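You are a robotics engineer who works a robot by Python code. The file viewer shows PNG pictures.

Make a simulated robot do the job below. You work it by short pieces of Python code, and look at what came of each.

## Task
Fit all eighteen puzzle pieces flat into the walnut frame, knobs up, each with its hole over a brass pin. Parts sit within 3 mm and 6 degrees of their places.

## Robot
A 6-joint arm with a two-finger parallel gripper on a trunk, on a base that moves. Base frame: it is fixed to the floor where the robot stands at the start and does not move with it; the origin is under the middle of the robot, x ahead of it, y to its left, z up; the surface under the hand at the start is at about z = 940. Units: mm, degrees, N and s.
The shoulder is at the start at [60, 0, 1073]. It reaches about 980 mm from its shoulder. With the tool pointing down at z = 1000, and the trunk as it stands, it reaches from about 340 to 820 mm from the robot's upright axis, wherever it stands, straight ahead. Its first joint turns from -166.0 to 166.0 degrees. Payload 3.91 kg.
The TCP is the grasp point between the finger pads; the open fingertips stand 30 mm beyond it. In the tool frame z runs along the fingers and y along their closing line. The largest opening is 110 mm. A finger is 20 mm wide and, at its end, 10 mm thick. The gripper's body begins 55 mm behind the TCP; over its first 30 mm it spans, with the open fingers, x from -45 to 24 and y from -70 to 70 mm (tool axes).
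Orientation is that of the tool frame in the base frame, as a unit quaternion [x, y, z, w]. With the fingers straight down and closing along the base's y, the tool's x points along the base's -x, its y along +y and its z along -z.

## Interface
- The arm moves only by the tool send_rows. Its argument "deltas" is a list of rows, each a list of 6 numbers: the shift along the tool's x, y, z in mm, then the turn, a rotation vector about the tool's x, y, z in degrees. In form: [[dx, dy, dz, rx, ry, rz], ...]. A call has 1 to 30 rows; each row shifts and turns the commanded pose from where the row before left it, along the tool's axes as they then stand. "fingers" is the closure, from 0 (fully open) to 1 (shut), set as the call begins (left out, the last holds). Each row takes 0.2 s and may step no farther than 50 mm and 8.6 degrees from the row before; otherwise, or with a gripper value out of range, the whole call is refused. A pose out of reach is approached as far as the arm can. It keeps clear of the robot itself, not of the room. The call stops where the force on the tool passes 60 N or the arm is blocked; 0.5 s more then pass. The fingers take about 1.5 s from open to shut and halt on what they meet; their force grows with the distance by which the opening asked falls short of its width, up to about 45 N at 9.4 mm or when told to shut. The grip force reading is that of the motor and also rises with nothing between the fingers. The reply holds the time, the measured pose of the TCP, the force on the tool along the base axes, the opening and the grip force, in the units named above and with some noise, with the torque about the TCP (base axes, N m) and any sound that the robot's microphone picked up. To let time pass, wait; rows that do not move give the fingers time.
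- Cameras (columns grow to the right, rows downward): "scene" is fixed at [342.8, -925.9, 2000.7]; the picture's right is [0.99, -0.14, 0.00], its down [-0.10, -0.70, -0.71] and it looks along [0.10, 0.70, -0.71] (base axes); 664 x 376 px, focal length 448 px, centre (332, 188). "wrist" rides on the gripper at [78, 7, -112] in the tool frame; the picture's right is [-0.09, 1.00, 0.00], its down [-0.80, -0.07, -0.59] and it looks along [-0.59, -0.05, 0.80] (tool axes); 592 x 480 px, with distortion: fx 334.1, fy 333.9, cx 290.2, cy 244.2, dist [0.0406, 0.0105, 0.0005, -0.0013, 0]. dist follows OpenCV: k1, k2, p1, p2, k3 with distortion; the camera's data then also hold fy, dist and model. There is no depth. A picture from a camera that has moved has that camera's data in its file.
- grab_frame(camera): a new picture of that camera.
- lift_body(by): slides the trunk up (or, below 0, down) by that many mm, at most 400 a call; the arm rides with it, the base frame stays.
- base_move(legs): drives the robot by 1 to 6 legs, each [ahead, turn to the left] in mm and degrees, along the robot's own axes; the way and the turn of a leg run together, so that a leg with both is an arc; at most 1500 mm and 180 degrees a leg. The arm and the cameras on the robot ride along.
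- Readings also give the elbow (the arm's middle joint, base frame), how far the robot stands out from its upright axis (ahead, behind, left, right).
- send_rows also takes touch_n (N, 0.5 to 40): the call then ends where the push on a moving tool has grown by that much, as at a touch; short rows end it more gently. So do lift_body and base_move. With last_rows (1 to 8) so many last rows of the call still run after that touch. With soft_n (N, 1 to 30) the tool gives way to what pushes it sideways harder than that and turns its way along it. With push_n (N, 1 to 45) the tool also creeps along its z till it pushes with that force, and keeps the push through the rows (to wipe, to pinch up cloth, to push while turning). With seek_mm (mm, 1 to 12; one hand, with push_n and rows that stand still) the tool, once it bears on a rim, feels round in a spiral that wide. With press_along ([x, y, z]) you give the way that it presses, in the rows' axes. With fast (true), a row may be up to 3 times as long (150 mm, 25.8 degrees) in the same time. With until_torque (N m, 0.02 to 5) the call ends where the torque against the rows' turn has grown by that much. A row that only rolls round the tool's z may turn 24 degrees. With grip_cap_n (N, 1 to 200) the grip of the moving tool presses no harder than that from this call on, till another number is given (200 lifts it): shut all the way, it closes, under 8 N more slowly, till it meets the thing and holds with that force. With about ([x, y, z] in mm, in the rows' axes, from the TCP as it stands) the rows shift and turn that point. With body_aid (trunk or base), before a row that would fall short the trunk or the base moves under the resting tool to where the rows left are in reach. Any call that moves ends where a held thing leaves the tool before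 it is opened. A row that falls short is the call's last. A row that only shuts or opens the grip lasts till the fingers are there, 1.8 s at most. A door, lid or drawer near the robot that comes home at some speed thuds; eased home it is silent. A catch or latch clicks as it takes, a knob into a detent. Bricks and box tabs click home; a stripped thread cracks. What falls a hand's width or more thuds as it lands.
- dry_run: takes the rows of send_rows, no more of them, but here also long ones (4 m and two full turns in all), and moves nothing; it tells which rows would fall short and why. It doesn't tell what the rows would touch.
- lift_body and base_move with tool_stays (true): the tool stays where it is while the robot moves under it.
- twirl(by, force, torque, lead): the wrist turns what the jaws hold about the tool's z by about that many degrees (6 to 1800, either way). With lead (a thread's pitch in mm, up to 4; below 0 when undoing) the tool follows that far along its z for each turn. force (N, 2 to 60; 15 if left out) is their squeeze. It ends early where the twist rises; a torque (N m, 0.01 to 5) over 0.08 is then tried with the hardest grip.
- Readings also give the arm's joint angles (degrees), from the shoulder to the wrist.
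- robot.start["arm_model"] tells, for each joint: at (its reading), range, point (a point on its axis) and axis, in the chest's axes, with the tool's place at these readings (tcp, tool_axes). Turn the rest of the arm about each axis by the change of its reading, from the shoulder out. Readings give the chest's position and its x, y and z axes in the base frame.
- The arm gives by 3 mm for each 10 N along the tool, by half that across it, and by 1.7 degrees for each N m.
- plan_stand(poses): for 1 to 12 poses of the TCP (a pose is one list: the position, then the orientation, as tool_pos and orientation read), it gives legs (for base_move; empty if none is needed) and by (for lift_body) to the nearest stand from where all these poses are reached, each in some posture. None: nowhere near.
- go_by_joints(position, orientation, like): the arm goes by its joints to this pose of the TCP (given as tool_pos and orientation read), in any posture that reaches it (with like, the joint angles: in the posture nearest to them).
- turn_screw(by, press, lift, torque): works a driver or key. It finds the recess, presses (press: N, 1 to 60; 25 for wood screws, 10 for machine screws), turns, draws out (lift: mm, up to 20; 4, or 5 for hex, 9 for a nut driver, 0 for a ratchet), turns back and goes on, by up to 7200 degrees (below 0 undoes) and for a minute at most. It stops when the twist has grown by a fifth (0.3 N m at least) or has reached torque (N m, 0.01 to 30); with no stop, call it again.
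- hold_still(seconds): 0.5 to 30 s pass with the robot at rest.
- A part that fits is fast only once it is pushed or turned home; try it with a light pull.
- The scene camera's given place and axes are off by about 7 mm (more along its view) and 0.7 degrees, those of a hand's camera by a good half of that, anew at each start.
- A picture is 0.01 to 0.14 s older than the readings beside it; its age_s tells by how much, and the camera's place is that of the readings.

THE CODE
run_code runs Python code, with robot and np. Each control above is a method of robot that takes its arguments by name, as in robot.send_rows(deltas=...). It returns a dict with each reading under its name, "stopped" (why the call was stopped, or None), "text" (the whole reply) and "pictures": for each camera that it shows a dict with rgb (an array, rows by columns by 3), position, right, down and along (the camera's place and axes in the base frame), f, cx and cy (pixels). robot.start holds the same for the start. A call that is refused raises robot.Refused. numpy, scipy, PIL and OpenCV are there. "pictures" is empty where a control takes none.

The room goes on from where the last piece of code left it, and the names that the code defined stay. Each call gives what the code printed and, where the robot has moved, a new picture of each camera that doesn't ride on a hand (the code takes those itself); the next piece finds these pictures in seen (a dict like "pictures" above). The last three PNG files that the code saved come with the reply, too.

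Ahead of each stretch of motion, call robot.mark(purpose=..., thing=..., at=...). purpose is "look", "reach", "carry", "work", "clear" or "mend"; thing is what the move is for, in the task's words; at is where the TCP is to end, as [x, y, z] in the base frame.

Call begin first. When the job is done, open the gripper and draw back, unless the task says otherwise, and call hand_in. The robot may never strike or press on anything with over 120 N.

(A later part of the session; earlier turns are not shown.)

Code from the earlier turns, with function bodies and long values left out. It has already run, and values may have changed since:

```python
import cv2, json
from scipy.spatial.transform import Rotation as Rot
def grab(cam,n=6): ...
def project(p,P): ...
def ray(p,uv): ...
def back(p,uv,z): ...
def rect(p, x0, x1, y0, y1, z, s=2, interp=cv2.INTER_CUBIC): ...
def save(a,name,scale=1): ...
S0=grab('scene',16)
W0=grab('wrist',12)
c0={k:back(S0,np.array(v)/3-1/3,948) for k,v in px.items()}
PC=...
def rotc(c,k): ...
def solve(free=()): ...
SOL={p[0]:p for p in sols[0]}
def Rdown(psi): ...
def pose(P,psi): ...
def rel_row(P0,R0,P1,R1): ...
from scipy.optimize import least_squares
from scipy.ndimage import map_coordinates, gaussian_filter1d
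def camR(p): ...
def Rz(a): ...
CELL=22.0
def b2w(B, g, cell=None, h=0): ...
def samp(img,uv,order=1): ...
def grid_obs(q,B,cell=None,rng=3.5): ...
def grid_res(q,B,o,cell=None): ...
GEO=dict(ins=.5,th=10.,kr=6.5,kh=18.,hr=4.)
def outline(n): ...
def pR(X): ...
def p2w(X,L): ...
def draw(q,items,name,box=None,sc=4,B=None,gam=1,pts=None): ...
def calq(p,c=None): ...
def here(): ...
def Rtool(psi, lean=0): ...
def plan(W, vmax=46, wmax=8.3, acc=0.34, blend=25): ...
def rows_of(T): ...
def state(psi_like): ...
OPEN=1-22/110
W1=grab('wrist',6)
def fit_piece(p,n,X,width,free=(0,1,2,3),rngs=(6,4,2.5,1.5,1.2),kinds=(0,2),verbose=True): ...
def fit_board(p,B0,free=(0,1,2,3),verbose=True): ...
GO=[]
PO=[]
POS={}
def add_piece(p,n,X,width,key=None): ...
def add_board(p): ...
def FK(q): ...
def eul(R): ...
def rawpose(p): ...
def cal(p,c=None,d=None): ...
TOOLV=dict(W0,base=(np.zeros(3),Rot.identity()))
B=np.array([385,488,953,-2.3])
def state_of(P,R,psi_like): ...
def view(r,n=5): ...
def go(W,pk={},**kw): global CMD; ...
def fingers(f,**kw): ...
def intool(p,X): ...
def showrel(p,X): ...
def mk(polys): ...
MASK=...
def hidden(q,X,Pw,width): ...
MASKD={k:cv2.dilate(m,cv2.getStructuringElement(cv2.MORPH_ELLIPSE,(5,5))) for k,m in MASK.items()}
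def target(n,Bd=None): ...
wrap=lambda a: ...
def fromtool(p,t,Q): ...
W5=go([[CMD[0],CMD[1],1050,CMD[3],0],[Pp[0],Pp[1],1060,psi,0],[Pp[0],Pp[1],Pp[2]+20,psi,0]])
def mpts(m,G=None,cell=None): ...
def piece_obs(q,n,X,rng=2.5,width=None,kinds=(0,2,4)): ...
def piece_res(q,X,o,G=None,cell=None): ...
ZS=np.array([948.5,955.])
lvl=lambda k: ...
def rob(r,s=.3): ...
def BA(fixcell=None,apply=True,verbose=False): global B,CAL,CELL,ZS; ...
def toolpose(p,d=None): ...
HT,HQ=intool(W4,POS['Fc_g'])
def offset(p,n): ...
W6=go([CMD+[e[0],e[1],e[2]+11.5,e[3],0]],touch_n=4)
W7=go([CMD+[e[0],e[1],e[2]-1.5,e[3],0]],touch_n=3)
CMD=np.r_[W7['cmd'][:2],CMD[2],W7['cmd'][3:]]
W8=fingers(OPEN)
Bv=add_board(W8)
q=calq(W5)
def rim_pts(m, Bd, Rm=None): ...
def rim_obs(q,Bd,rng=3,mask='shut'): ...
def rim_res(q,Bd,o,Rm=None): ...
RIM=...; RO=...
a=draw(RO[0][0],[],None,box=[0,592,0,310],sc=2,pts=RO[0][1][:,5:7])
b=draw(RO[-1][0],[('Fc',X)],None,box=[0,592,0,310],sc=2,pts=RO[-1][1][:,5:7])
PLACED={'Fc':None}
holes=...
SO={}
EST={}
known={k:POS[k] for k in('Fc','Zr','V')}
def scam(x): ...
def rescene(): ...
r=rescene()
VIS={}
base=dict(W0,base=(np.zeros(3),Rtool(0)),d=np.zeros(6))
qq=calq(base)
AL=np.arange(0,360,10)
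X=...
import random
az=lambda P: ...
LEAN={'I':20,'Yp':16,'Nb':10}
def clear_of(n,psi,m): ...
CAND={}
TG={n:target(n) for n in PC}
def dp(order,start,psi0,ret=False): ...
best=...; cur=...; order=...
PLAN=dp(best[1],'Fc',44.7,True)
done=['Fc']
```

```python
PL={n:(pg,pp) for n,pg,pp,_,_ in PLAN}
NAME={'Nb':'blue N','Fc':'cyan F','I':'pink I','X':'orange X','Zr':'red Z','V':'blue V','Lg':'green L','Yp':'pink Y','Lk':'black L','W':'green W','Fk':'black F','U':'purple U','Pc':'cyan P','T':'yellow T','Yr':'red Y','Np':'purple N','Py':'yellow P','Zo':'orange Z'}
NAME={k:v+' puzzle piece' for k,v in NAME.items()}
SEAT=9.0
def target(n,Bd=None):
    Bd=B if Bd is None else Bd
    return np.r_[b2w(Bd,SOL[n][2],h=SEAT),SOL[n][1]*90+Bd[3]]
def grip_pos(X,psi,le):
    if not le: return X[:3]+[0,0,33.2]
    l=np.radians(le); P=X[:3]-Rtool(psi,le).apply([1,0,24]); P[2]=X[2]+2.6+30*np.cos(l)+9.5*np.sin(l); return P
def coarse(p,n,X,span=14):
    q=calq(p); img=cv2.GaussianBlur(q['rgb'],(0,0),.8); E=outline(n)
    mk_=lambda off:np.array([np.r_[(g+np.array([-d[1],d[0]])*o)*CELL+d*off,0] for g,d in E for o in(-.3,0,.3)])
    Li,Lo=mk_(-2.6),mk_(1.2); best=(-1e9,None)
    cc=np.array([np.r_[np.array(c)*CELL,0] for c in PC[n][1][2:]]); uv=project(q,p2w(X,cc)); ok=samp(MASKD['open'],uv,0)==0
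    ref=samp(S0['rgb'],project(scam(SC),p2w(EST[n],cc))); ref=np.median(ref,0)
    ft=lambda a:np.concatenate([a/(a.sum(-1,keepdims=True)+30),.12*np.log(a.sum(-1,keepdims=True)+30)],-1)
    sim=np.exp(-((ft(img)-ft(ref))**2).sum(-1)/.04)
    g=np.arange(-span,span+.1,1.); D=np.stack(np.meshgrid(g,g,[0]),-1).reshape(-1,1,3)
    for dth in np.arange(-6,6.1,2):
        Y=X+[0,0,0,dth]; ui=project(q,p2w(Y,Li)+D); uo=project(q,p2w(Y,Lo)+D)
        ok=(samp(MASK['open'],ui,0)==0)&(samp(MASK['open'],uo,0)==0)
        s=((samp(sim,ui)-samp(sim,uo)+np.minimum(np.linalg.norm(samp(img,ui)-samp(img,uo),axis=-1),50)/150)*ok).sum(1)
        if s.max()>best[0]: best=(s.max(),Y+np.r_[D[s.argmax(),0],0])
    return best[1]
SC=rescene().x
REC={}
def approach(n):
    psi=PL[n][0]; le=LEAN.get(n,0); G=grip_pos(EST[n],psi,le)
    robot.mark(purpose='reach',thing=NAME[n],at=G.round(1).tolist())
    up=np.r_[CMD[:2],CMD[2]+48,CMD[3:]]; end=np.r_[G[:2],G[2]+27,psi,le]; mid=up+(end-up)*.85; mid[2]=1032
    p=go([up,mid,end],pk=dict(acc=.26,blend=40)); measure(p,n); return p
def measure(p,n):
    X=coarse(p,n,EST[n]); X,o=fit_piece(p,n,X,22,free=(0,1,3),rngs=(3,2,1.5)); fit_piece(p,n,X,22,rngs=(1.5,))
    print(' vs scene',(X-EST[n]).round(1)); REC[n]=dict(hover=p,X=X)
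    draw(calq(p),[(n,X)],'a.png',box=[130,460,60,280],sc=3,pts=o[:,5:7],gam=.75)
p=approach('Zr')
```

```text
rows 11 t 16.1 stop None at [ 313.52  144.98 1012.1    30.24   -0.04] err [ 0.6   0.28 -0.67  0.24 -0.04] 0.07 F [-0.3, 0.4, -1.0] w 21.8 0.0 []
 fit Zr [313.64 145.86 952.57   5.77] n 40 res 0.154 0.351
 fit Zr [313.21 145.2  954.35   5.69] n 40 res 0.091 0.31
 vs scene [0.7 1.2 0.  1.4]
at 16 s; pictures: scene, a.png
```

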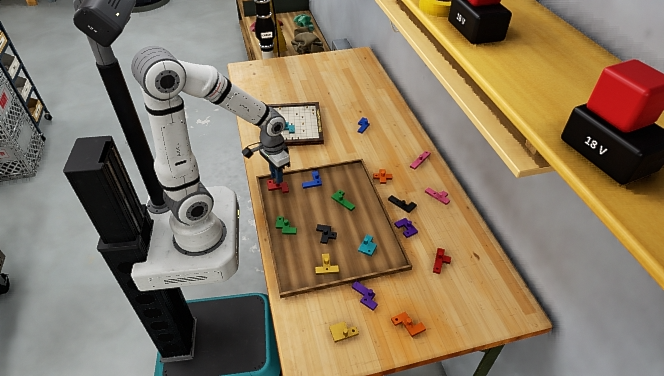

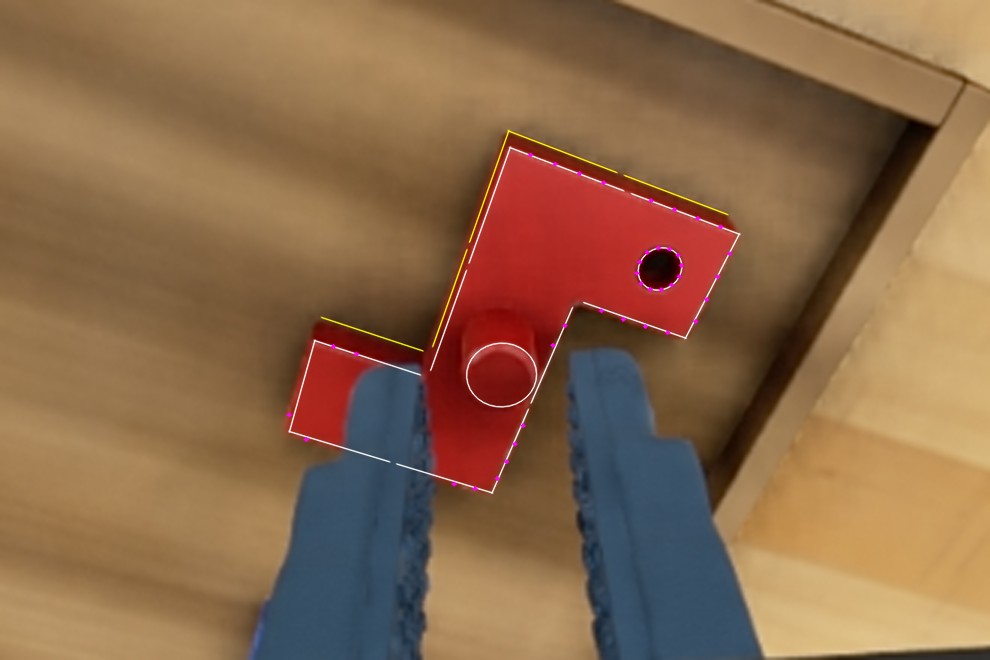

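```python
def reg(p,n,X,w,key=None):
    key=key or n; X,o=fit_piece(p,n,X,w,rngs=(1.5,1.3),verbose=False); PO.append((p,key,o)); POS.setdefault(key,X)
reg(p,'Zr',REC['Zr']['X'],22); BA()
def grasp(n):
    global HT,HQ
    R_=REC[n]; X=R_['X'].copy(); X[2]=ZS[lvl(n)]; X,o=fit_piece(R_['hover'],n,X,22,free=(0,1,3),rngs=(2.5,1.5),verbose=False)
    G=np.r_[grip_pos(X,CMD[3],CMD[4]),CMD[3:]]
    W=[G] if np.linalg.norm((G-CMD)[:2])<3 else [G+[0,0,15,0,0],G]
    p=go(W,pk=dict(vmax=14,acc=.4,blend=6))
    X,o=fit_piece(p,n,X,22,free=(0,1,3),rngs=(3,2,1.5),verbose=False); showrel(p,X); R_['down']=p; R_['Xd']=X
    t,_=intool(p,X); assert abs(t[1])<2 and not p['rd']['stopped'] and p['rd']['force'][2]<4
    p=fingers(1.0); assert 10.5<p['rd']['grip_width']<13
    X,o=fit_piece(p,n,X,12,free=(0,1,3),rngs=(3,2,1.5)); showrel(p,X); Xf,_=fit_piece(p,n,X,12,rngs=(1.5,))
    R_.update(grip=p,Xg=X,og=o); HT,HQ=intool(p,X)
def board_rel(p,mask='shut',verbose=True):
    q=calq(p); X=B.copy()
    for rng in(4,2.5):
        o=grid_obs(q,X,rng=rng); ro=rim_obs(q,X,rng,mask)
        r=least_squares(lambda x:np.r_[rob(grid_res(q,x,o),.15*rng)/.15,rob(rim_res(q,x,ro),.2*rng)/.4,(x-B)/[.6,.6,.6,.08]],X); X=r.x
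    sd=np.sqrt(np.diag(np.linalg.inv(r.jac.T@r.jac)))
    if verbose: print(' board d',(X-B).round(2),'n',len(o),len(ro),'rms',r.fun.std().round(2),'sd',sd.round(2))
    p['Bv']=X; p['go']=o; p['ro']=ro
    return X
def refit_hand(p,n):
    global HT,HQ
    R_=REC[n]; g=R_['grip']; q=calq(dict(g,rgb=p['rgb'])); X=R_['Xg'].copy()
    for rng in(2,1.3):
        o=piece_obs(q,n,X,rng,12,(0,1,2))
        r=least_squares(lambda x:np.r_[rob(piece_res(q,x,o))/.7,rob(piece_res(q,x,R_['og']))/.6,(x[2]-ZS[lvl(n)])/.4],X); X=r.x
    r2=least_squares(lambda x:rob(piece_res(q,np.r_[x[:2],X[2],x[2]],o)),X[[0,1,3]])
    print(' in-hand refit',(X-R_['Xg']).round(2),'this picture alone',(r2.x-X[[0,1,3]]).round(2),len(o),np.median(abs(r2.fun)).round(2))
    HT,HQ=intool(g,X); R_['oh']=o; return o
BIAS=np.zeros(3)
def offset(p,n):
    Xh=fromtool(p,HT+BIAS,HQ); Bv=board_rel(p); e=target(n,Bv)-Xh[:4]; e[3]=wrap(e[3]); print(' offset to place',e.round(2),'tilt',Xh[4:].round(2)); p['e']=e; return e
def carry(n,h=14):
    Xg=REC[n]['Xg']; T=target(n); psi=state_of(*toolpose(REC[n]['grip']),CMD[3])[0][3]+T[3]-Xg[3]; psi=PL[n][1]+wrap(psi-PL[n][1]); le=CMD[4]
    Pp=T[:3]-Rtool(psi,le).apply(HT+BIAS)
    robot.mark(purpose='carry',thing=NAME[n],at=Pp.round(1).tolist())
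    p=go([[CMD[0],CMD[1],1052,CMD[3],le],[Pp[0],Pp[1],1056,psi,le],[Pp[0],Pp[1],Pp[2]+h,psi,le]],pk=dict(acc=.24,blend=35))
    o=refit_hand(p,n); offset(p,n); REC[n]['over']=p
    draw(calq(p),[(n,fromtool(p,HT,HQ))],'a.png',box=[0,592,0,310],sc=2,pts=np.vstack([o[:,5:7],p['go'][:,2:4],p['ro'][:,5:7]]))
    return p
grasp('Zr'); p=carry('Zr')
```

```text
CAL [ 0.115 -3.639 -2.749 -0.028  0.078 -0.336] B [384.66 488.12 953.36  -2.34] cell 22.109 {'ins': 0.76, 'th': 10.29, 'hr': 3.85, 'insf': 0.81} [  9.52   0.96 948.22 954.21] 
sd [0.22 0.14 0.37 0.03 0.03 0.07 0.26 0.28 0.44 0.07 0.03 0.05 0.44 0.03 0.05 0.09 0.12 0.43 0.66]
rows 4 t 17.2 stop None at [314.06 145.14 986.07  30.23  -0.07] err [ 0.88  0.14 -1.35  0.23 -0.07] -0.01 F [0.6, -0.6, 0.6] w 21.8 0.1 []
   in tool [ 0.39  0.06 31.85] [-24.79  -0.07   0.01]
fingers t 18.2 None at [313.96 145.04 986.23  30.15  -0.08] -0.02 F [-0.1, 0.3, -0.6] w 11.7 25.2
 fit Zr [313.39 144.63 954.21   5.53] n 43 res 0.155 0.249
   in tool [ 0.65 -0.06 32.02] [-24.62  -0.08   0.02]
 fit Zr [313.38 144.62 954.25   5.53] n 43 res 0.151 0.247
rows 12 t 21.1 stop None at [ 449.    407.84 1007.44   22.06   -0.14] err [ 0.65 -0.55 -0.94 -0.22 -0.14] 0.06 F [-0.1, 0.1, -0.1] w 11.7 25.6 []
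 in-hand refit [ 0.04 -0.07  0.05 -0.02] this picture alone [ 0.17 -0.04  0.15] 42 0.17
 board d [ 0.23 -0.29  0.21 -0.19] n 106 8 rms 0.57 sd [0.01 0.03 0.04 0.01]
 offset to place [ -0.62   0.12 -12.91   0.05] tilt [0.05 0.09]
at 21 s; pictures: scene, a.png
```

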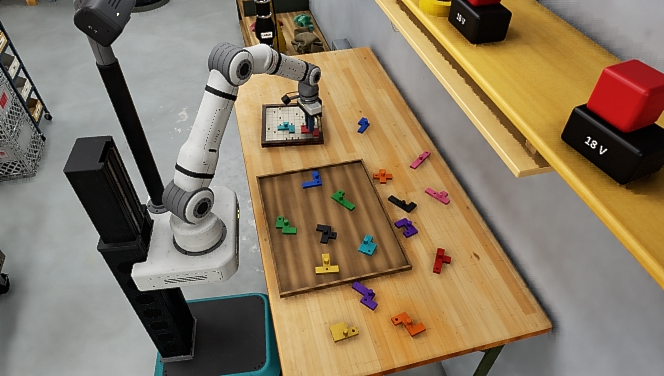

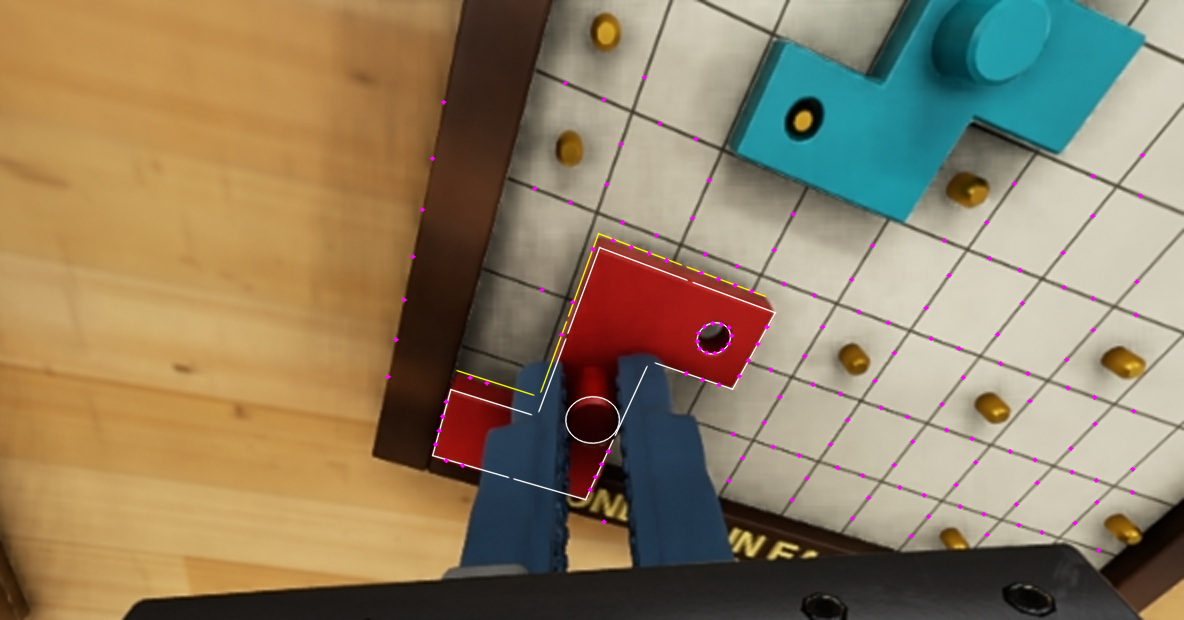

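```python
def check_placed(p,names,w=12,kinds=(0,2,4),free=(0,1,2,3)):
    for n in names:
        T=target(n,p['Bv']); X,o=fit_piece(p,n,T,w,free=free,rngs=(3,2,1.5),kinds=kinds,verbose=False); print(n,'off',(X-T).round(2),len(o),np.median(abs(piece_res(calq(p),X,o))).round(2))
    return X,o
check_placed(p,['Fc'],kinds=(0,2)); check_placed(p,['Fc'],free=(0,1,3)); X,o=check_placed(p,['Fc'])
draw(calq(p),[('Fc',X)],'a.png',sc=5,pts=o[:,5:7]);
```

```text
Fc off [-0.46  0.56 -0.74 -0.18] 34 0.14
Fc off [-0.57  0.15  0.   -0.02] 40 0.15
Fc off [-0.46  0.41 -0.52 -0.23] 40 0.17
at 21 s; pictures: a.png
```

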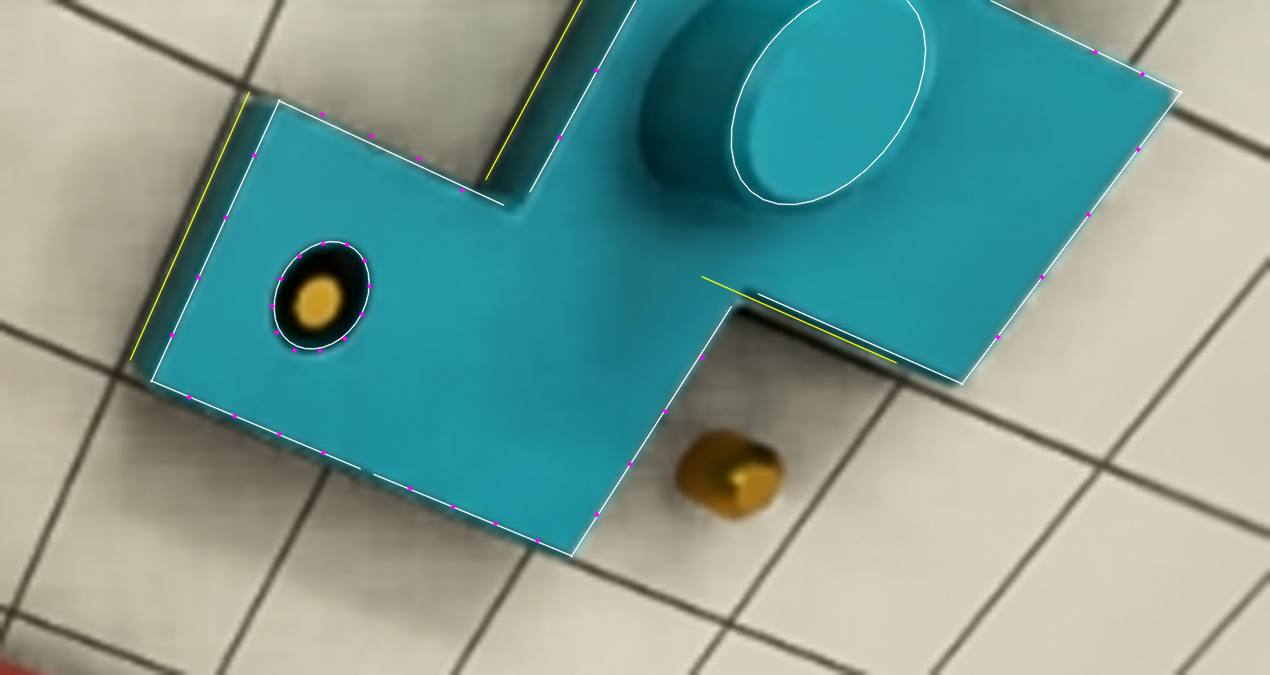

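```python
def profile(q,Bd,g0,g1,dirn,h,ss):
    G=np.linspace(g0,g1,25)[:,None]+ss[None,:,None]*np.array(dirn)/CELL
    return samp(q['rgb'],project(q,b2w(Bd,G,h=h)),3).mean(0)
q=calq(p); print((q['position']-p['Bv'][:3])@Rz(p['Bv'][3])/[CELL,CELL,1]+[4,4.5,0])
ss=np.arange(-2.4,2.5,.2)
A=profile(q,p['Bv'],(3.5,1.7),(3.5,2.2),(1,0),8.3,ss); C=profile(q,p['Bv'],(4.5,1.7),(4.5,2.2),(-1,0),8.3,ss); D=profile(q,p['Bv'],(3.8,3.5),(4.3,3.5),(0,-1),8.3,ss); E=profile(q,p['Bv'],(3.7,1.5),(4.3,1.5),(0,1),8.3,ss); F=profile(q,p['Bv'],(4.5,.7),(4.5,1.2),(1,0),0,ss)
for i,s in enumerate(ss): print(round(s,1),A[i].round(),C[i].round(),D[i].round(),E[i].round(),F[i].round())
save(p['rgb'][0:125,350:585],'a.png',7)
save(p['rgb'][100:260,200:400],'b.png',7)
```

```text
[  3.77444592  -0.31659406 168.52852295]
-2.4 [152. 150. 132.] [113. 106.  91.] [116. 112.  96.] [94. 91. 77.] [191. 182. 160.]
-2.2 [150. 148. 130.] [111. 104.  90.] [116. 112.  96.] [65. 64. 52.] [191. 182. 160.]
-2.0 [148. 146. 128.] [109. 103.  88.] [116. 111.  96.] [51. 52. 41.] [190. 182. 160.]
-1.8 [146. 144. 125.] [107. 101.  86.] [116. 111.  96.] [55. 60. 51.] [190. 181. 160.]
-1.6 [143. 141. 123.] [104.  99.  85.] [116. 111.  96.] [65. 74. 66.] [190. 181. 159.]
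-1.4 [140. 138. 120.] [102.  96.  83.] [115. 111.  96.] [64. 78. 71.] [190. 181. 160.]
-1.2 [137. 135. 117.] [100.  94.  81.] [115. 111.  96.] [51. 71. 66.] [191. 182. 160.]
-1.0 [135. 132. 115.] [97. 92. 78.] [114. 111.  97.] [40. 64. 60.] [192. 183. 162.]
-0.8 [133. 131. 114.] [95. 90. 77.] [112. 112.  98.] [35. 64. 60.] [194. 185. 164.]
-0.6 [131. 130. 114.] [93. 88. 75.] [109. 113. 100.] [34. 66. 63.] [187. 178. 158.]
-0.4 [121. 126. 112.] [92. 87. 74.] [105. 114. 104.] [35. 69. 67.] [156. 148. 129.]
-0.2 [100. 114. 104.] [91. 87. 75.] [ 99. 117. 109.] [35. 72. 70.] [111. 102.  84.]
0.0 [ 81. 113. 107.] [88. 84. 73.] [ 93. 123. 118.] [35. 75. 74.] [82. 74. 56.]
0.2 [ 70. 124. 123.] [77. 77. 67.] [ 84. 128. 127.] [34. 78. 77.] [96. 88. 69.]
0.4 [ 57. 133. 137.] [63. 69. 61.] [ 74. 132. 135.] [29. 80. 80.] [139. 130. 111.]
0.6 [ 50. 143. 150.] [53. 70. 64.] [ 61. 134. 139.] [24. 81. 83.] [176. 168. 148.]
0.8 [ 47. 150. 160.] [45. 76. 74.] [ 48. 134. 142.] [22. 88. 92.] [191. 182. 161.]
1.0 [ 41. 148. 160.] [35. 84. 85.] [ 39. 134. 144.] [ 29. 104. 110.] [191. 182. 161.]
1.2 [ 38. 146. 158.] [ 30.  97. 102.] [ 34. 135. 147.] [ 42. 126. 133.] [189. 180. 158.]
1.4 [ 38. 146. 158.] [ 34. 118. 127.] [ 31. 137. 149.] [ 51. 143. 152.] [188. 179. 157.]
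1.6 [ 38. 147. 158.] [ 39. 136. 146.] [ 29. 138. 150.] [ 52. 150. 160.] [188. 179. 157.]
1.8 [ 38. 147. 159.] [ 38. 143. 155.] [ 28. 138. 151.] [ 47. 150. 161.] [188. 179. 157.]
2.0 [ 39. 148. 160.] [ 35. 144. 157.] [ 28. 138. 151.] [ 42. 149. 160.] [188. 179. 157.]
2.2 [ 39. 148. 160.] [ 33. 145. 157.] [ 28. 138. 151.] [ 39. 148. 160.] [188. 179. 157.]
2.4 [ 38. 148. 160.] [ 32. 145. 158.] [ 28. 138. 151.] [ 38. 149. 161.] [188. 179. 157.]
at 21 s; pictures: a.png, b.png
```

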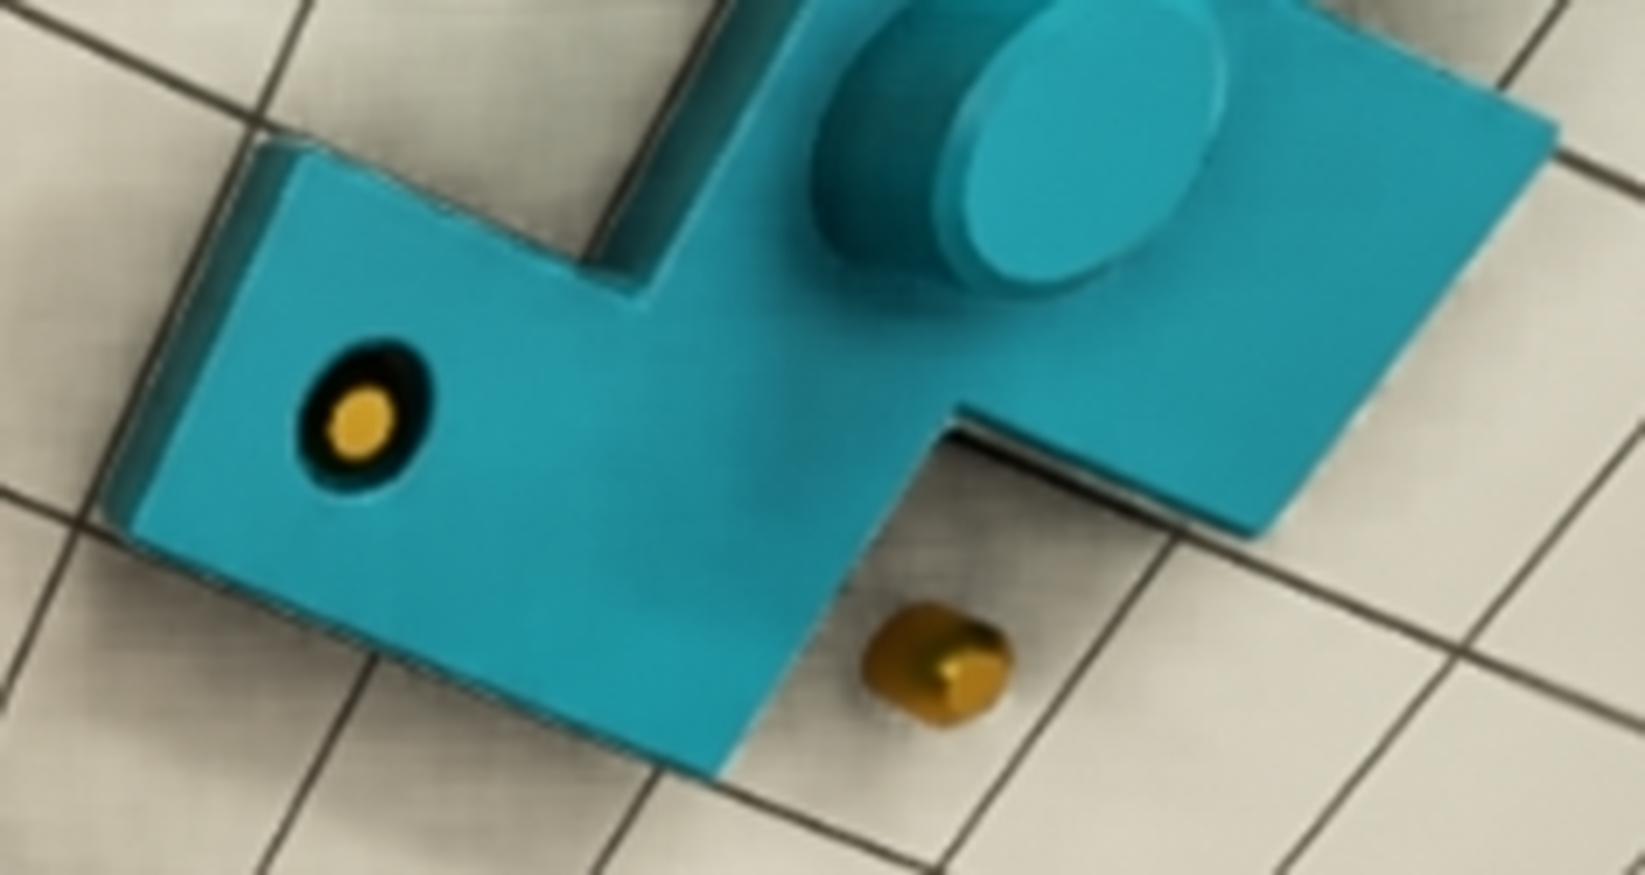

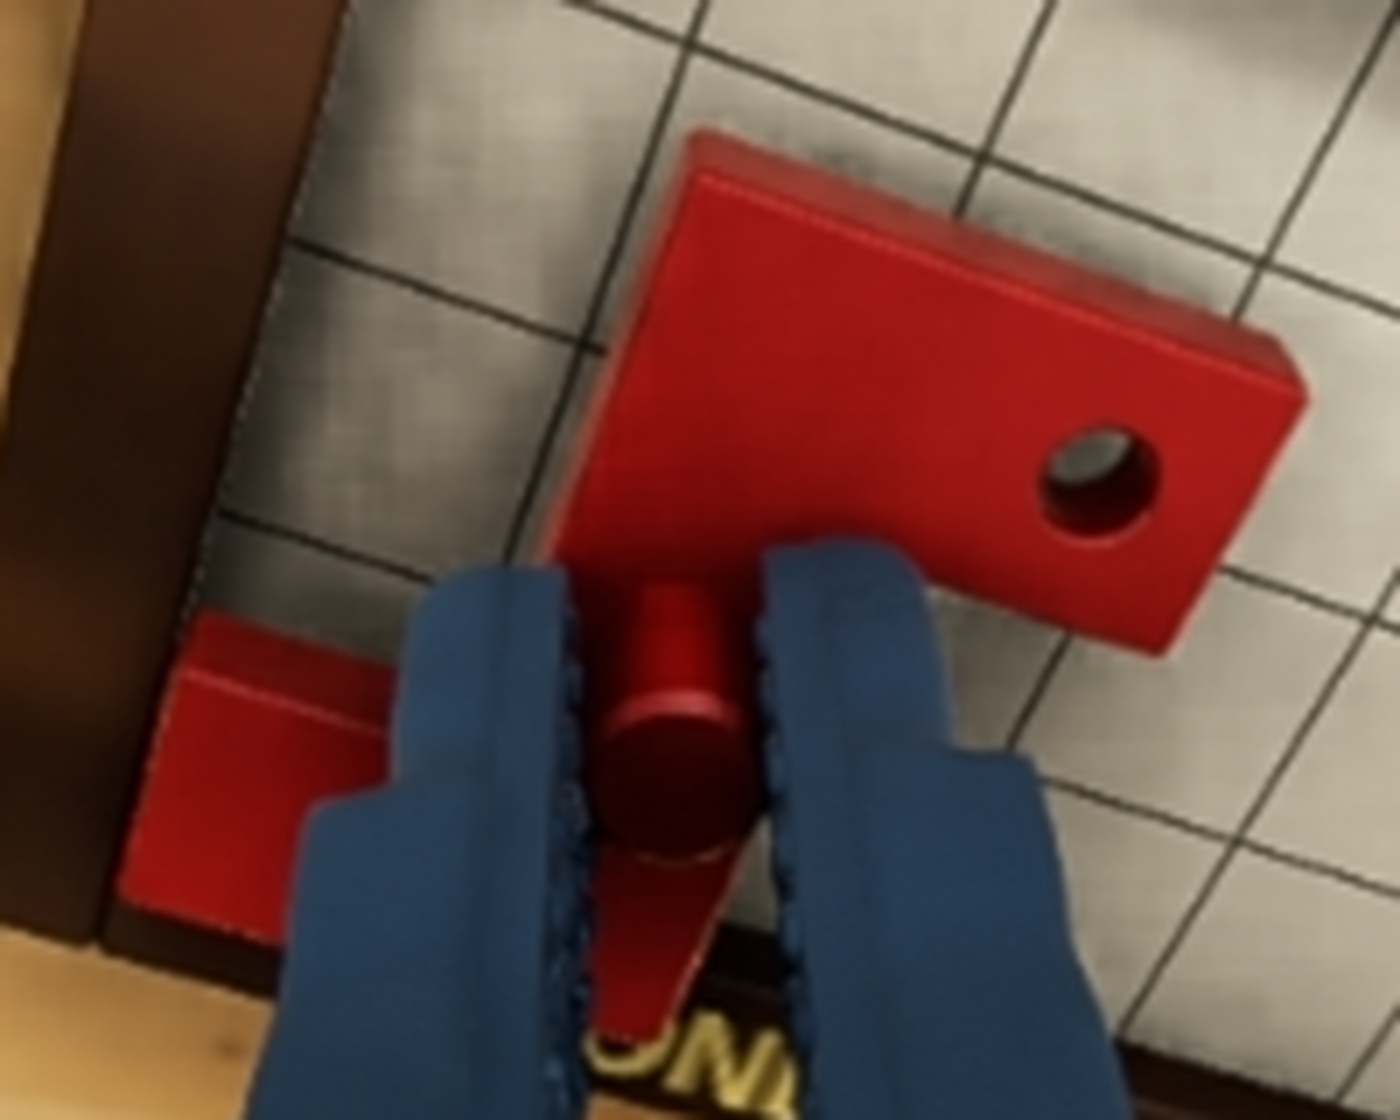

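```python
def mpts(m,G=None,cell=None):
    G=GEO if G is None else G; cell=CELL if cell is None else cell
    k=m[...,4].astype(int)
    off=np.array([-G['ins'],-G['ins'],G['hr'],G['kr'],-G['insf']])[k]; z=np.array([-.5,-G['th'],0,G['kh'],-.25])[k]
    return np.concatenate([m[...,:2]*cell+m[...,2:4]*off[...,None],z[...,None]],-1)
def piece_res(q,X,o,G=None,cell=None): return ((project(q,p2w(X,mpts(o[:,:5],G,cell)))-o[:,5:7])*o[:,7:9]).sum(1)*np.minimum(1,o[:,9]/14)*np.where(o[:,4]==4,.5,1)
def store(n):
    R_=REC[n]; PO.append((R_['grip'],n+'_g',R_['og'])); PO.append((R_['grip'],n+'_g',R_['oh'])); POS[n+'_g']=R_['Xg'].copy()
    if not any(e[0] is R_['hover'] for e in PO): reg(R_['hover'],n,R_['X'],22)
    reg(R_['down'],n,R_['Xd'],22); GO.append((R_['over'],R_['over']['go']))
store('Zr'); BA()
REC['Zr']['Xg']=POS['Zr_g'].copy(); o=refit_hand(p,'Zr'); e=offset(p,'Zr')
check_placed(p,['Fc'])
Xh=fromtool(p,HT,HQ); r=piece_res(calq(p),Xh,o); print([(kk,r[o[:,4]==kk].round(1).tolist()) for kk in(0,1,2,4)])
draw(calq(p),[('Zr',Xh)],'a.png',sc=6,pts=o[:,5:7]);
```

```text
CAL [ 0.105 -3.665 -2.753 -0.028  0.082 -0.357] B [384.7  488.02 953.41  -2.34] cell 22.109 {'ins': 0.65, 'th': 9.35, 'hr': 3.84, 'insf': 0.91} [  9.52   0.96 948.49 954.66] 
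sd [0.21 0.13 0.36 0.03 0.03 0.06 0.25 0.26 0.42 0.06 0.03 0.04 0.28 0.03 0.05 0.09 0.12 0.43 0.5 ]
 in-hand refit [-0.01  0.01 -0.01 -0.02] this picture alone [ 0.08 -0.03  0.08] 39 0.16
 board d [-0.   -0.01  0.02 -0.01] n 106 8 rms 0.52 sd [0.01 0.03 0.04 0.01]
 offset to place [ -0.49   0.2  -13.45  -0.09] tilt [0.02 0.08]
Fc off [-0.48  0.45 -0.23 -0.37] 40 0.2
[(0, [-0.2, -0.5, -0.2, 0.2, 0.1, -0.0, 0.1, -0.5, -0.6, -0.3, -0.2, 0.0, 0.2, 0.1, 0.4, 0.4]), (1, [-0.2, -0.0, -0.1, 0.0, 0.4, 0.2, 0.2, 0.1, 0.2, 0.3, 0.2]), (2, [0.2, 0.2, 0.3, -0.0, -0.5, -0.6, 0.4, 0.2, -0.0, -0.3, 0.1, -0.2]), (4, [])]
at 21 s; pictures: a.png
```

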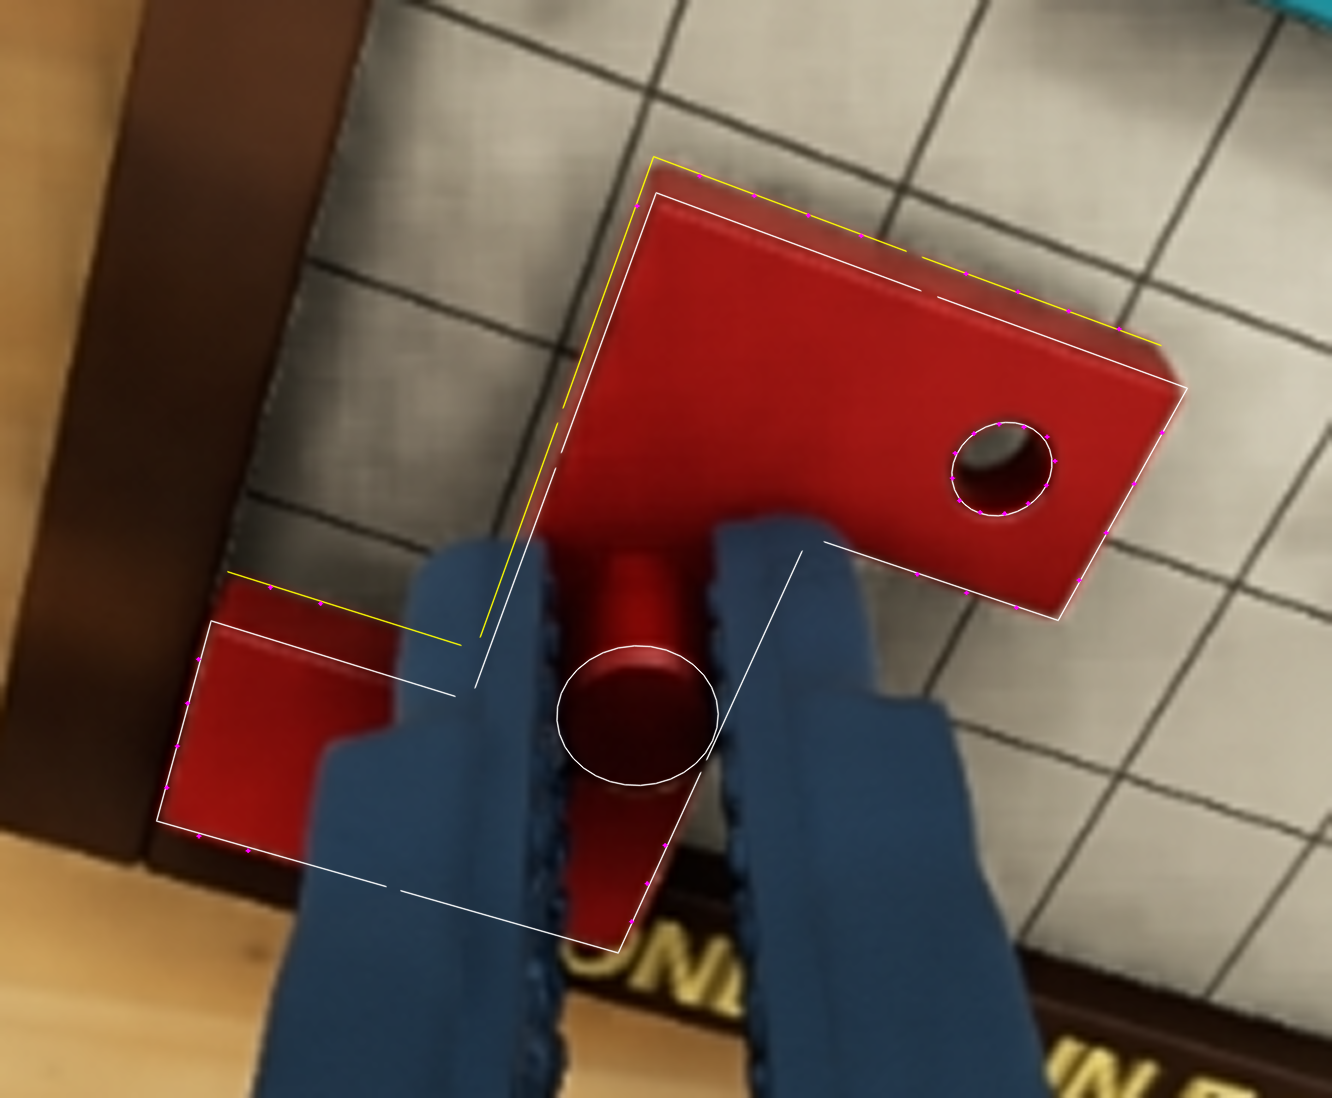

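```python
def send(T,**kw):
    global CMD
    T=np.array([CMD]+list(T)); r=robot.send_rows(deltas=rows_of(T),**kw)
    p=view(r); st,roll=state_of(*toolpose(p),T[-1][3]); p['cmd']=T[-1]; p['from']=T[0]
    print('rows',len(T)-1,'t',r['clock'],'stop',(r['stopped'] or '')[:50],'at',st.round(2),'err',(st-T[-1]).round(2),'F',r['force'],'M',r['ft_torque'],'w',r['grip_width'],[l for l in r['text'].split('\n') if 'sound' in l or 'heard' in l])
    CMD=T[-1].copy()
    if r['stopped']: CMD[2]=st[2]
    return p
def lower(n,e,over=.8,tn=3):
    A=CMD+[e[0],e[1],min(0,max(e[2]+11.5,-2.5)),e[3],0]; Z=CMD[2]+e[2]-over; k=int(np.ceil((A[2]-Z)/3.2))
    p=send([A]+[np.r_[A[:2],z,A[3:]] for z in np.linspace(A[2],Z,k+1)[1:]],touch_n=tn)
    o=refit_hand(p,n); e=offset(p,n); REC[n]['seat']=p
    draw(calq(p),[(n,fromtool(p,HT,HQ))],'b.png',box=[140,450,70,290],sc=3)
    return p
oh=REC['Zr']['oh']; p=lower('Zr',e)
```

```text
rows 5 t 22.9 stop stopped in row 5: the force on the tool changed by at [448.12 408.61 994.56  22.1   -0.1 ] err [ 0.25  0.02  0.43 -0.08 -0.1 ] F [-0.8, -0.9, 1.6] M [0.0, -0.02, 0.03] w 11.7 []
 in-hand refit [ 0.07  0.12 -0.07  0.22] this picture alone [0.1  0.01 0.15] 39 0.12
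 board d [-0.59 -0.04 -0.02  0.04] n 89 8 rms 0.54 sd [0.01 0.02 0.03 0.01]
 offset to place [-0.22 -0.25 -0.64 -0.18] tilt [0.01 0.03]
at 23 s; pictures: scene, b.png
```

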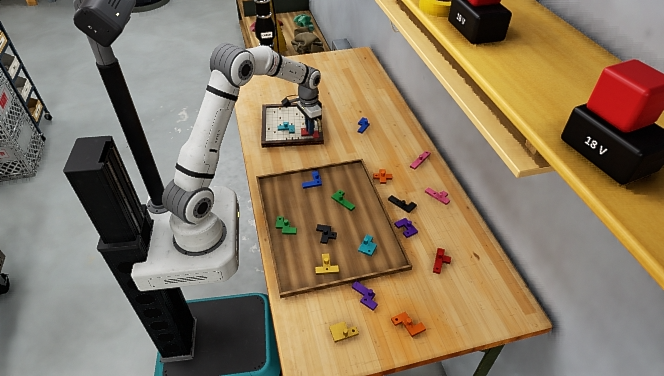

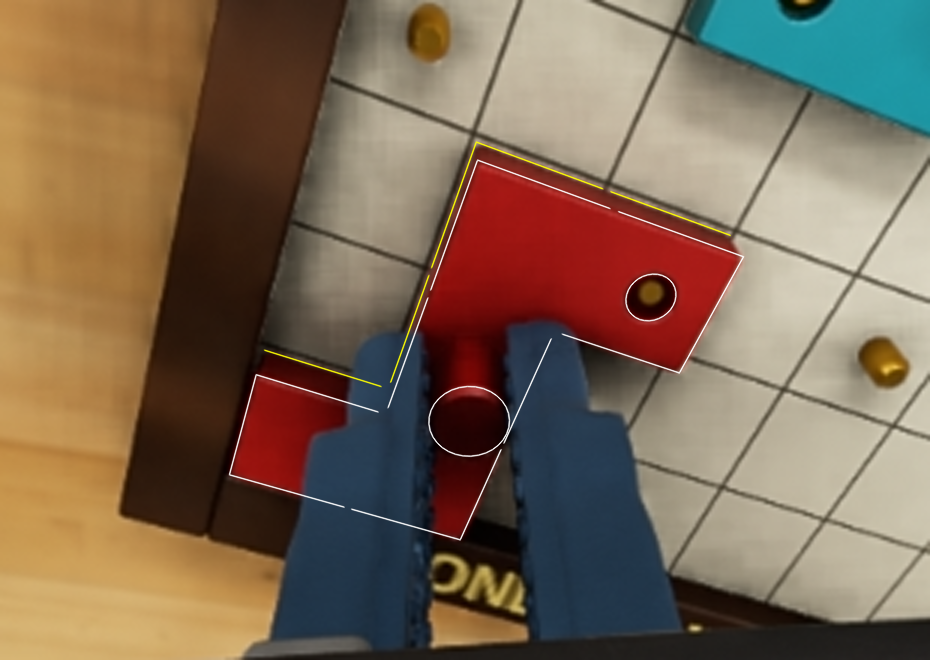

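```python
def release(n):
    robot.mark(purpose='clear',thing=NAME[n],at=[round(CMD[0],1),round(CMD[1],1),round(CMD[2]+40,1)])
    p=fingers(OPEN); board_rel(p,'open'); X,o=check_placed(p,[n],22,kinds=(0,2),free=(0,1,3)); PLACED[n]=X-target(n,p['Bv']); REC[n]['rel']=p
    draw(calq(p),[],'c.png',box=[140,450,70,290],sc=3)
    assert p['rd']['grip_width']>18
release('Zr'); p=approach('Lg')
```

```text
fingers t 23.4 None at [448.16 408.65 994.41  22.1   -0.1 ] 0.01 F [0.0, -0.5, -0.2] w 21.6 0.1
 board d [-0.68 -0.03  0.2   0.04] n 86 9 rms 0.54 sd [0.01 0.03 0.03 0.01]
Zr off [ 0.29  0.38  0.   -0.08] 25 0.11
rows 12 t 26.3 stop None at [ 516.39   53.94 1013.01   14.93    0.1 ] err [ 1.26  0.35  0.25 -0.07  0.1 ] -0.17 F [0.4, -0.8, -0.2] w 21.6 0.1 []
 fit Lg [513.78  55.02 952.57 -51.14] n 27 res 0.139 0.273
 fit Lg [512.92  54.23 955.32 -50.68] n 27 res 0.031 0.191
 vs scene [-1.3  1.4  0.  -1.6]
at 26 s; pictures: scene, c.png, a.png
```

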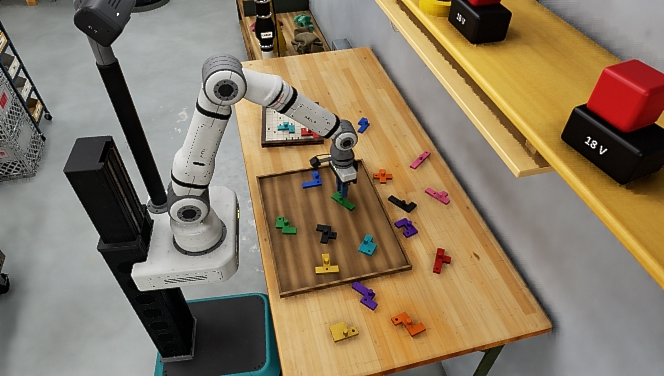

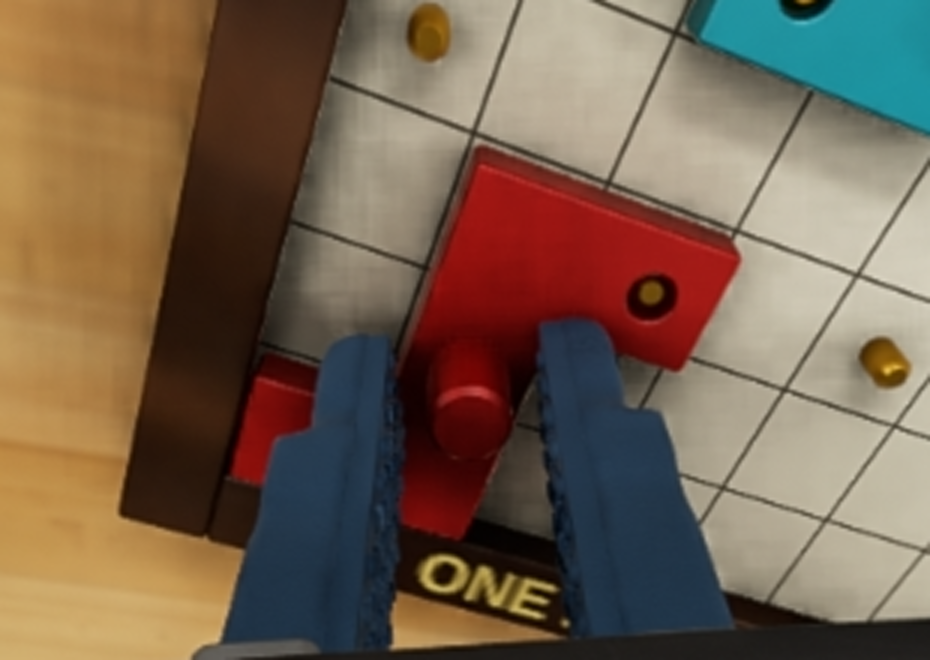

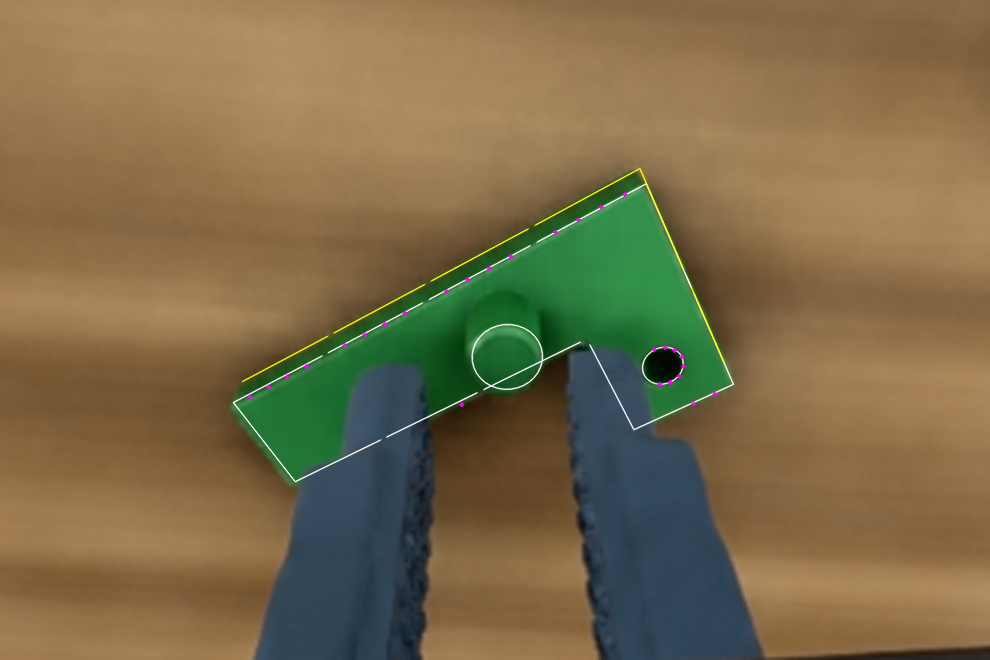

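```python
def piece_obs(q,n,X,rng=2.5,width=None,kinds=(0,2,4)):
    img=q['rgb']; H,Wd=img.shape[:2]; out=[]; segs=[]; X=np.asarray(X,float); M=pR(X); Cl=(q['position']-X[:3])@M
    for g,d in outline(n):
        t=np.array([-d[1],d[0]])
        for o in(-.3,-.1,.1,.3):
            for k in(0,1,4): segs.append(np.array([np.r_[g+t*(o+s),d,k] for s in np.linspace(-.09,.09,7)]))
    for a in np.arange(12)*np.pi/6: segs.append(np.array([np.r_[PC[n][1][0],np.cos(a+s),np.sin(a+s),2] for s in np.linspace(-.2,.2,7)]))
    ss=np.arange(-rng-1.5,rng+1.51,.25)
    for m in segs:
        k=int(m[0,4])
        if k not in kinds and k!=1: continue
        L=mpts(m); Pw=L@M.T+X[:3]; nw=M@np.r_[m[3,2:4],0]; facing=(q['position']-Pw[3])@nw>0
        if (k==0 and facing) or (k in(1,4) and not facing): continue
        if (Pw[3]-q['position'])@q['along']<30: continue
        uv=project(q,Pw)
        if uv.min()<5 or uv[:,0].max()>Wd-6 or uv[:,1].max()>H-6: continue
        if hidden(q,X,Pw[[0,3,6]],width).any(): continue
        t=uv[-1]-uv[0]; t/=np.linalg.norm(t); nn=np.array([-t[1],t[0]])
        if (project(q,Pw[3]+nw)-uv[3])@nn<0: nn=-nn
        lo,hi=-rng,rng; corr=0
        if k in(1,4):
            sw=abs((project(q,Pw[3]+[0,0,GEO['th']*(1 if k==1 else -1)])-uv[3])@nn)
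            if k==4:
                if sw<2.5: continue
                hi=min(hi,sw*.5)
            else:
                if 1 not in kinds and sw>1.0: continue
                if sw>2: lo=max(lo,-sw*.5)
                if 1 not in kinds: corr=sw*.5
                Q=L[[0,6]]; Q=Q+(Cl-Q)*((0-Q[:,2])/(Cl[2]-Q[:,2]))[:,None]+np.r_[m[3,2:4],0]*1.0
                if any(tuple(np.round(v[:2]/CELL).astype(int)) in PC[n][1] for v in Q): continue
        c=samp(img,uv[:,None]+ss[None,:,None]*nn).mean(0)
        gr=gaussian_filter1d(c,2,axis=0,order=1,mode='nearest')*4; gy=gr@[.3,.59,.11]
        mag=np.sqrt(gy**2+.4*((gr-gy[:,None])**2).sum(1))
        idx=[i for i in range(1,len(ss)-1) if lo<=ss[i]<=hi and mag[i]>=mag[i-1] and mag[i]>mag[i+1]]
        if not idx: continue
        i=max(idx,key=lambda i:mag[i])
        if mag[i]<4: continue
        s=ss[i]+.25*.5*(mag[i-1]-mag[i+1])/(mag[i-1]-2*mag[i]+mag[i+1])+corr
        out.append(np.r_[m[3],uv[3]+s*nn,nn,mag[i],facing])
    return np.array(out).reshape(-1,11)
def learn(n):
    global SC
    known[n]=REC[n]['Xd']; SC=rescene().x
for k in('V','W','Fk','Pc'):
    C_=calq(W0)['position']; known[k]=np.r_[C_+(known[k][:3]-C_)*(ZS[1]-C_[2])/(known[k][2]-C_[2]),known[k][3]]
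learn('Zr')
def grip_pos(X,psi,le):
    if not le: return X[:3]+[0,0,33.5]
    l=np.radians(le); P=X[:3]-Rtool(psi,le).apply([1,0,24]); P[2]=X[2]+3.0+30*np.cos(l)+9.5*np.sin(l); return P
grasp('Lg'); learn('Lg'); p=carry('Lg')
```

```text
rows 4 t 27.4 stop None at [514.29  54.42 987.51  14.93   0.06] err [ 1.11  0.05 -0.66 -0.07  0.06] -0.22 F [-0.5, 0.0, 0.1] w 21.6 0.1 []
   in tool [ 1.08  0.25 32.84] [-65.55   0.06   0.22]
fingers t 28.5 None at [514.33  54.43 987.39  14.93   0.04] -0.21 F [0.7, 0.4, 0.8] w 11.8 26.0
 fit Lg [513.63  54.24 954.66 -50.2 ] n 35 res 0.26 0.327
   in tool [ 0.75  0.12 32.72] [-65.13   0.04   0.21]
 fit Lg [513.24  54.04 955.36 -50.25] n 35 res 0.172 0.279
rows 17 t 32.2 stop None at [ 453.77  540.71 1009.91  -27.27   -0.05] err [-0.08  0.62  0.77 -0.06 -0.05] -0.07 F [0.5, 0.2, -0.5] w 11.8 26.0 []
 in-hand refit [-0.05 -0.05  0.22 -0.07] this picture alone [ 0.04  0.05 -0.11] 38 0.06
 board d [-0.38 -0.32 -0.1  -0.01] n 102 12 rms 0.59 sd [0.01 0.02 0.04 0.01]
 offset to place [ -0.18  -0.92 -15.09   0.13] tilt [0.16 0.02]
at 32 s; pictures: scene, a.png
```

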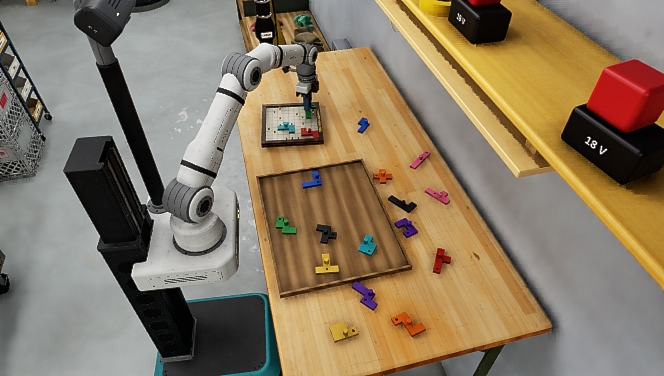

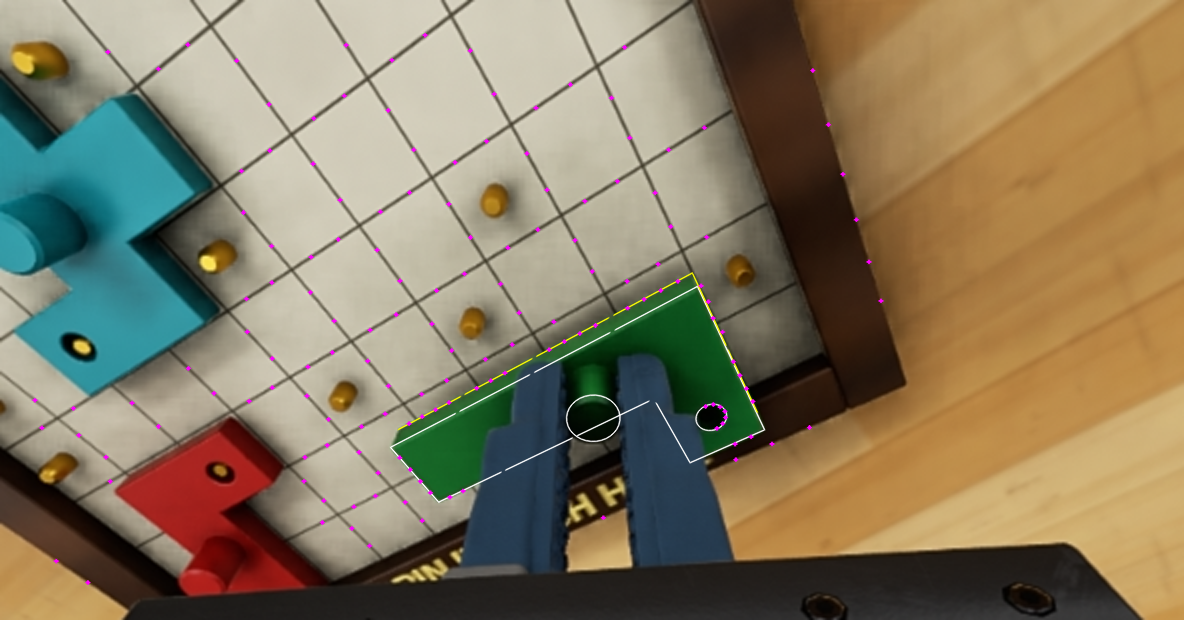

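```python
store('Lg'); check_placed(p,['Fc','Zr']); check_placed(p,['Fc','Zr'],free=(0,1,3))
FF=np.array([-.15,-.15,0,0])
p=lower('Lg',p['e']+FF)
```

```text
Fc off [-0.49 -0.55 -0.08 -0.25] 40 0.1
Zr off [0.15 0.88 1.15 0.52] 37 0.08
Fc off [-0.48 -0.48  0.   -0.26] 40 0.12
Zr off [ 0.42 -0.27  0.    0.45] 37 0.09
rows 6 t 33.9 stop stopped in row 6: the force on the tool changed by at [454.14 539.36 998.49 -27.27  -0.08] err [ 0.62  0.35  5.24 -0.18 -0.08] F [-1.1, 0.1, 0.4] M [0.0, 0.01, 0.01] w 11.8 []
 in-hand refit [ 0.07 -0.14  0.11  0.01] this picture alone [ 0.13 -0.15  0.01] 38 0.07
 board d [-0.04 -0.06 -0.37 -0.04] n 93 12 rms 0.64 sd [0.01 0.02 0.03 0.01]
 offset to place [-0.18  0.8  -3.83  0.01] tilt [0.13 0.07]
at 34 s; pictures: scene, b.png
```

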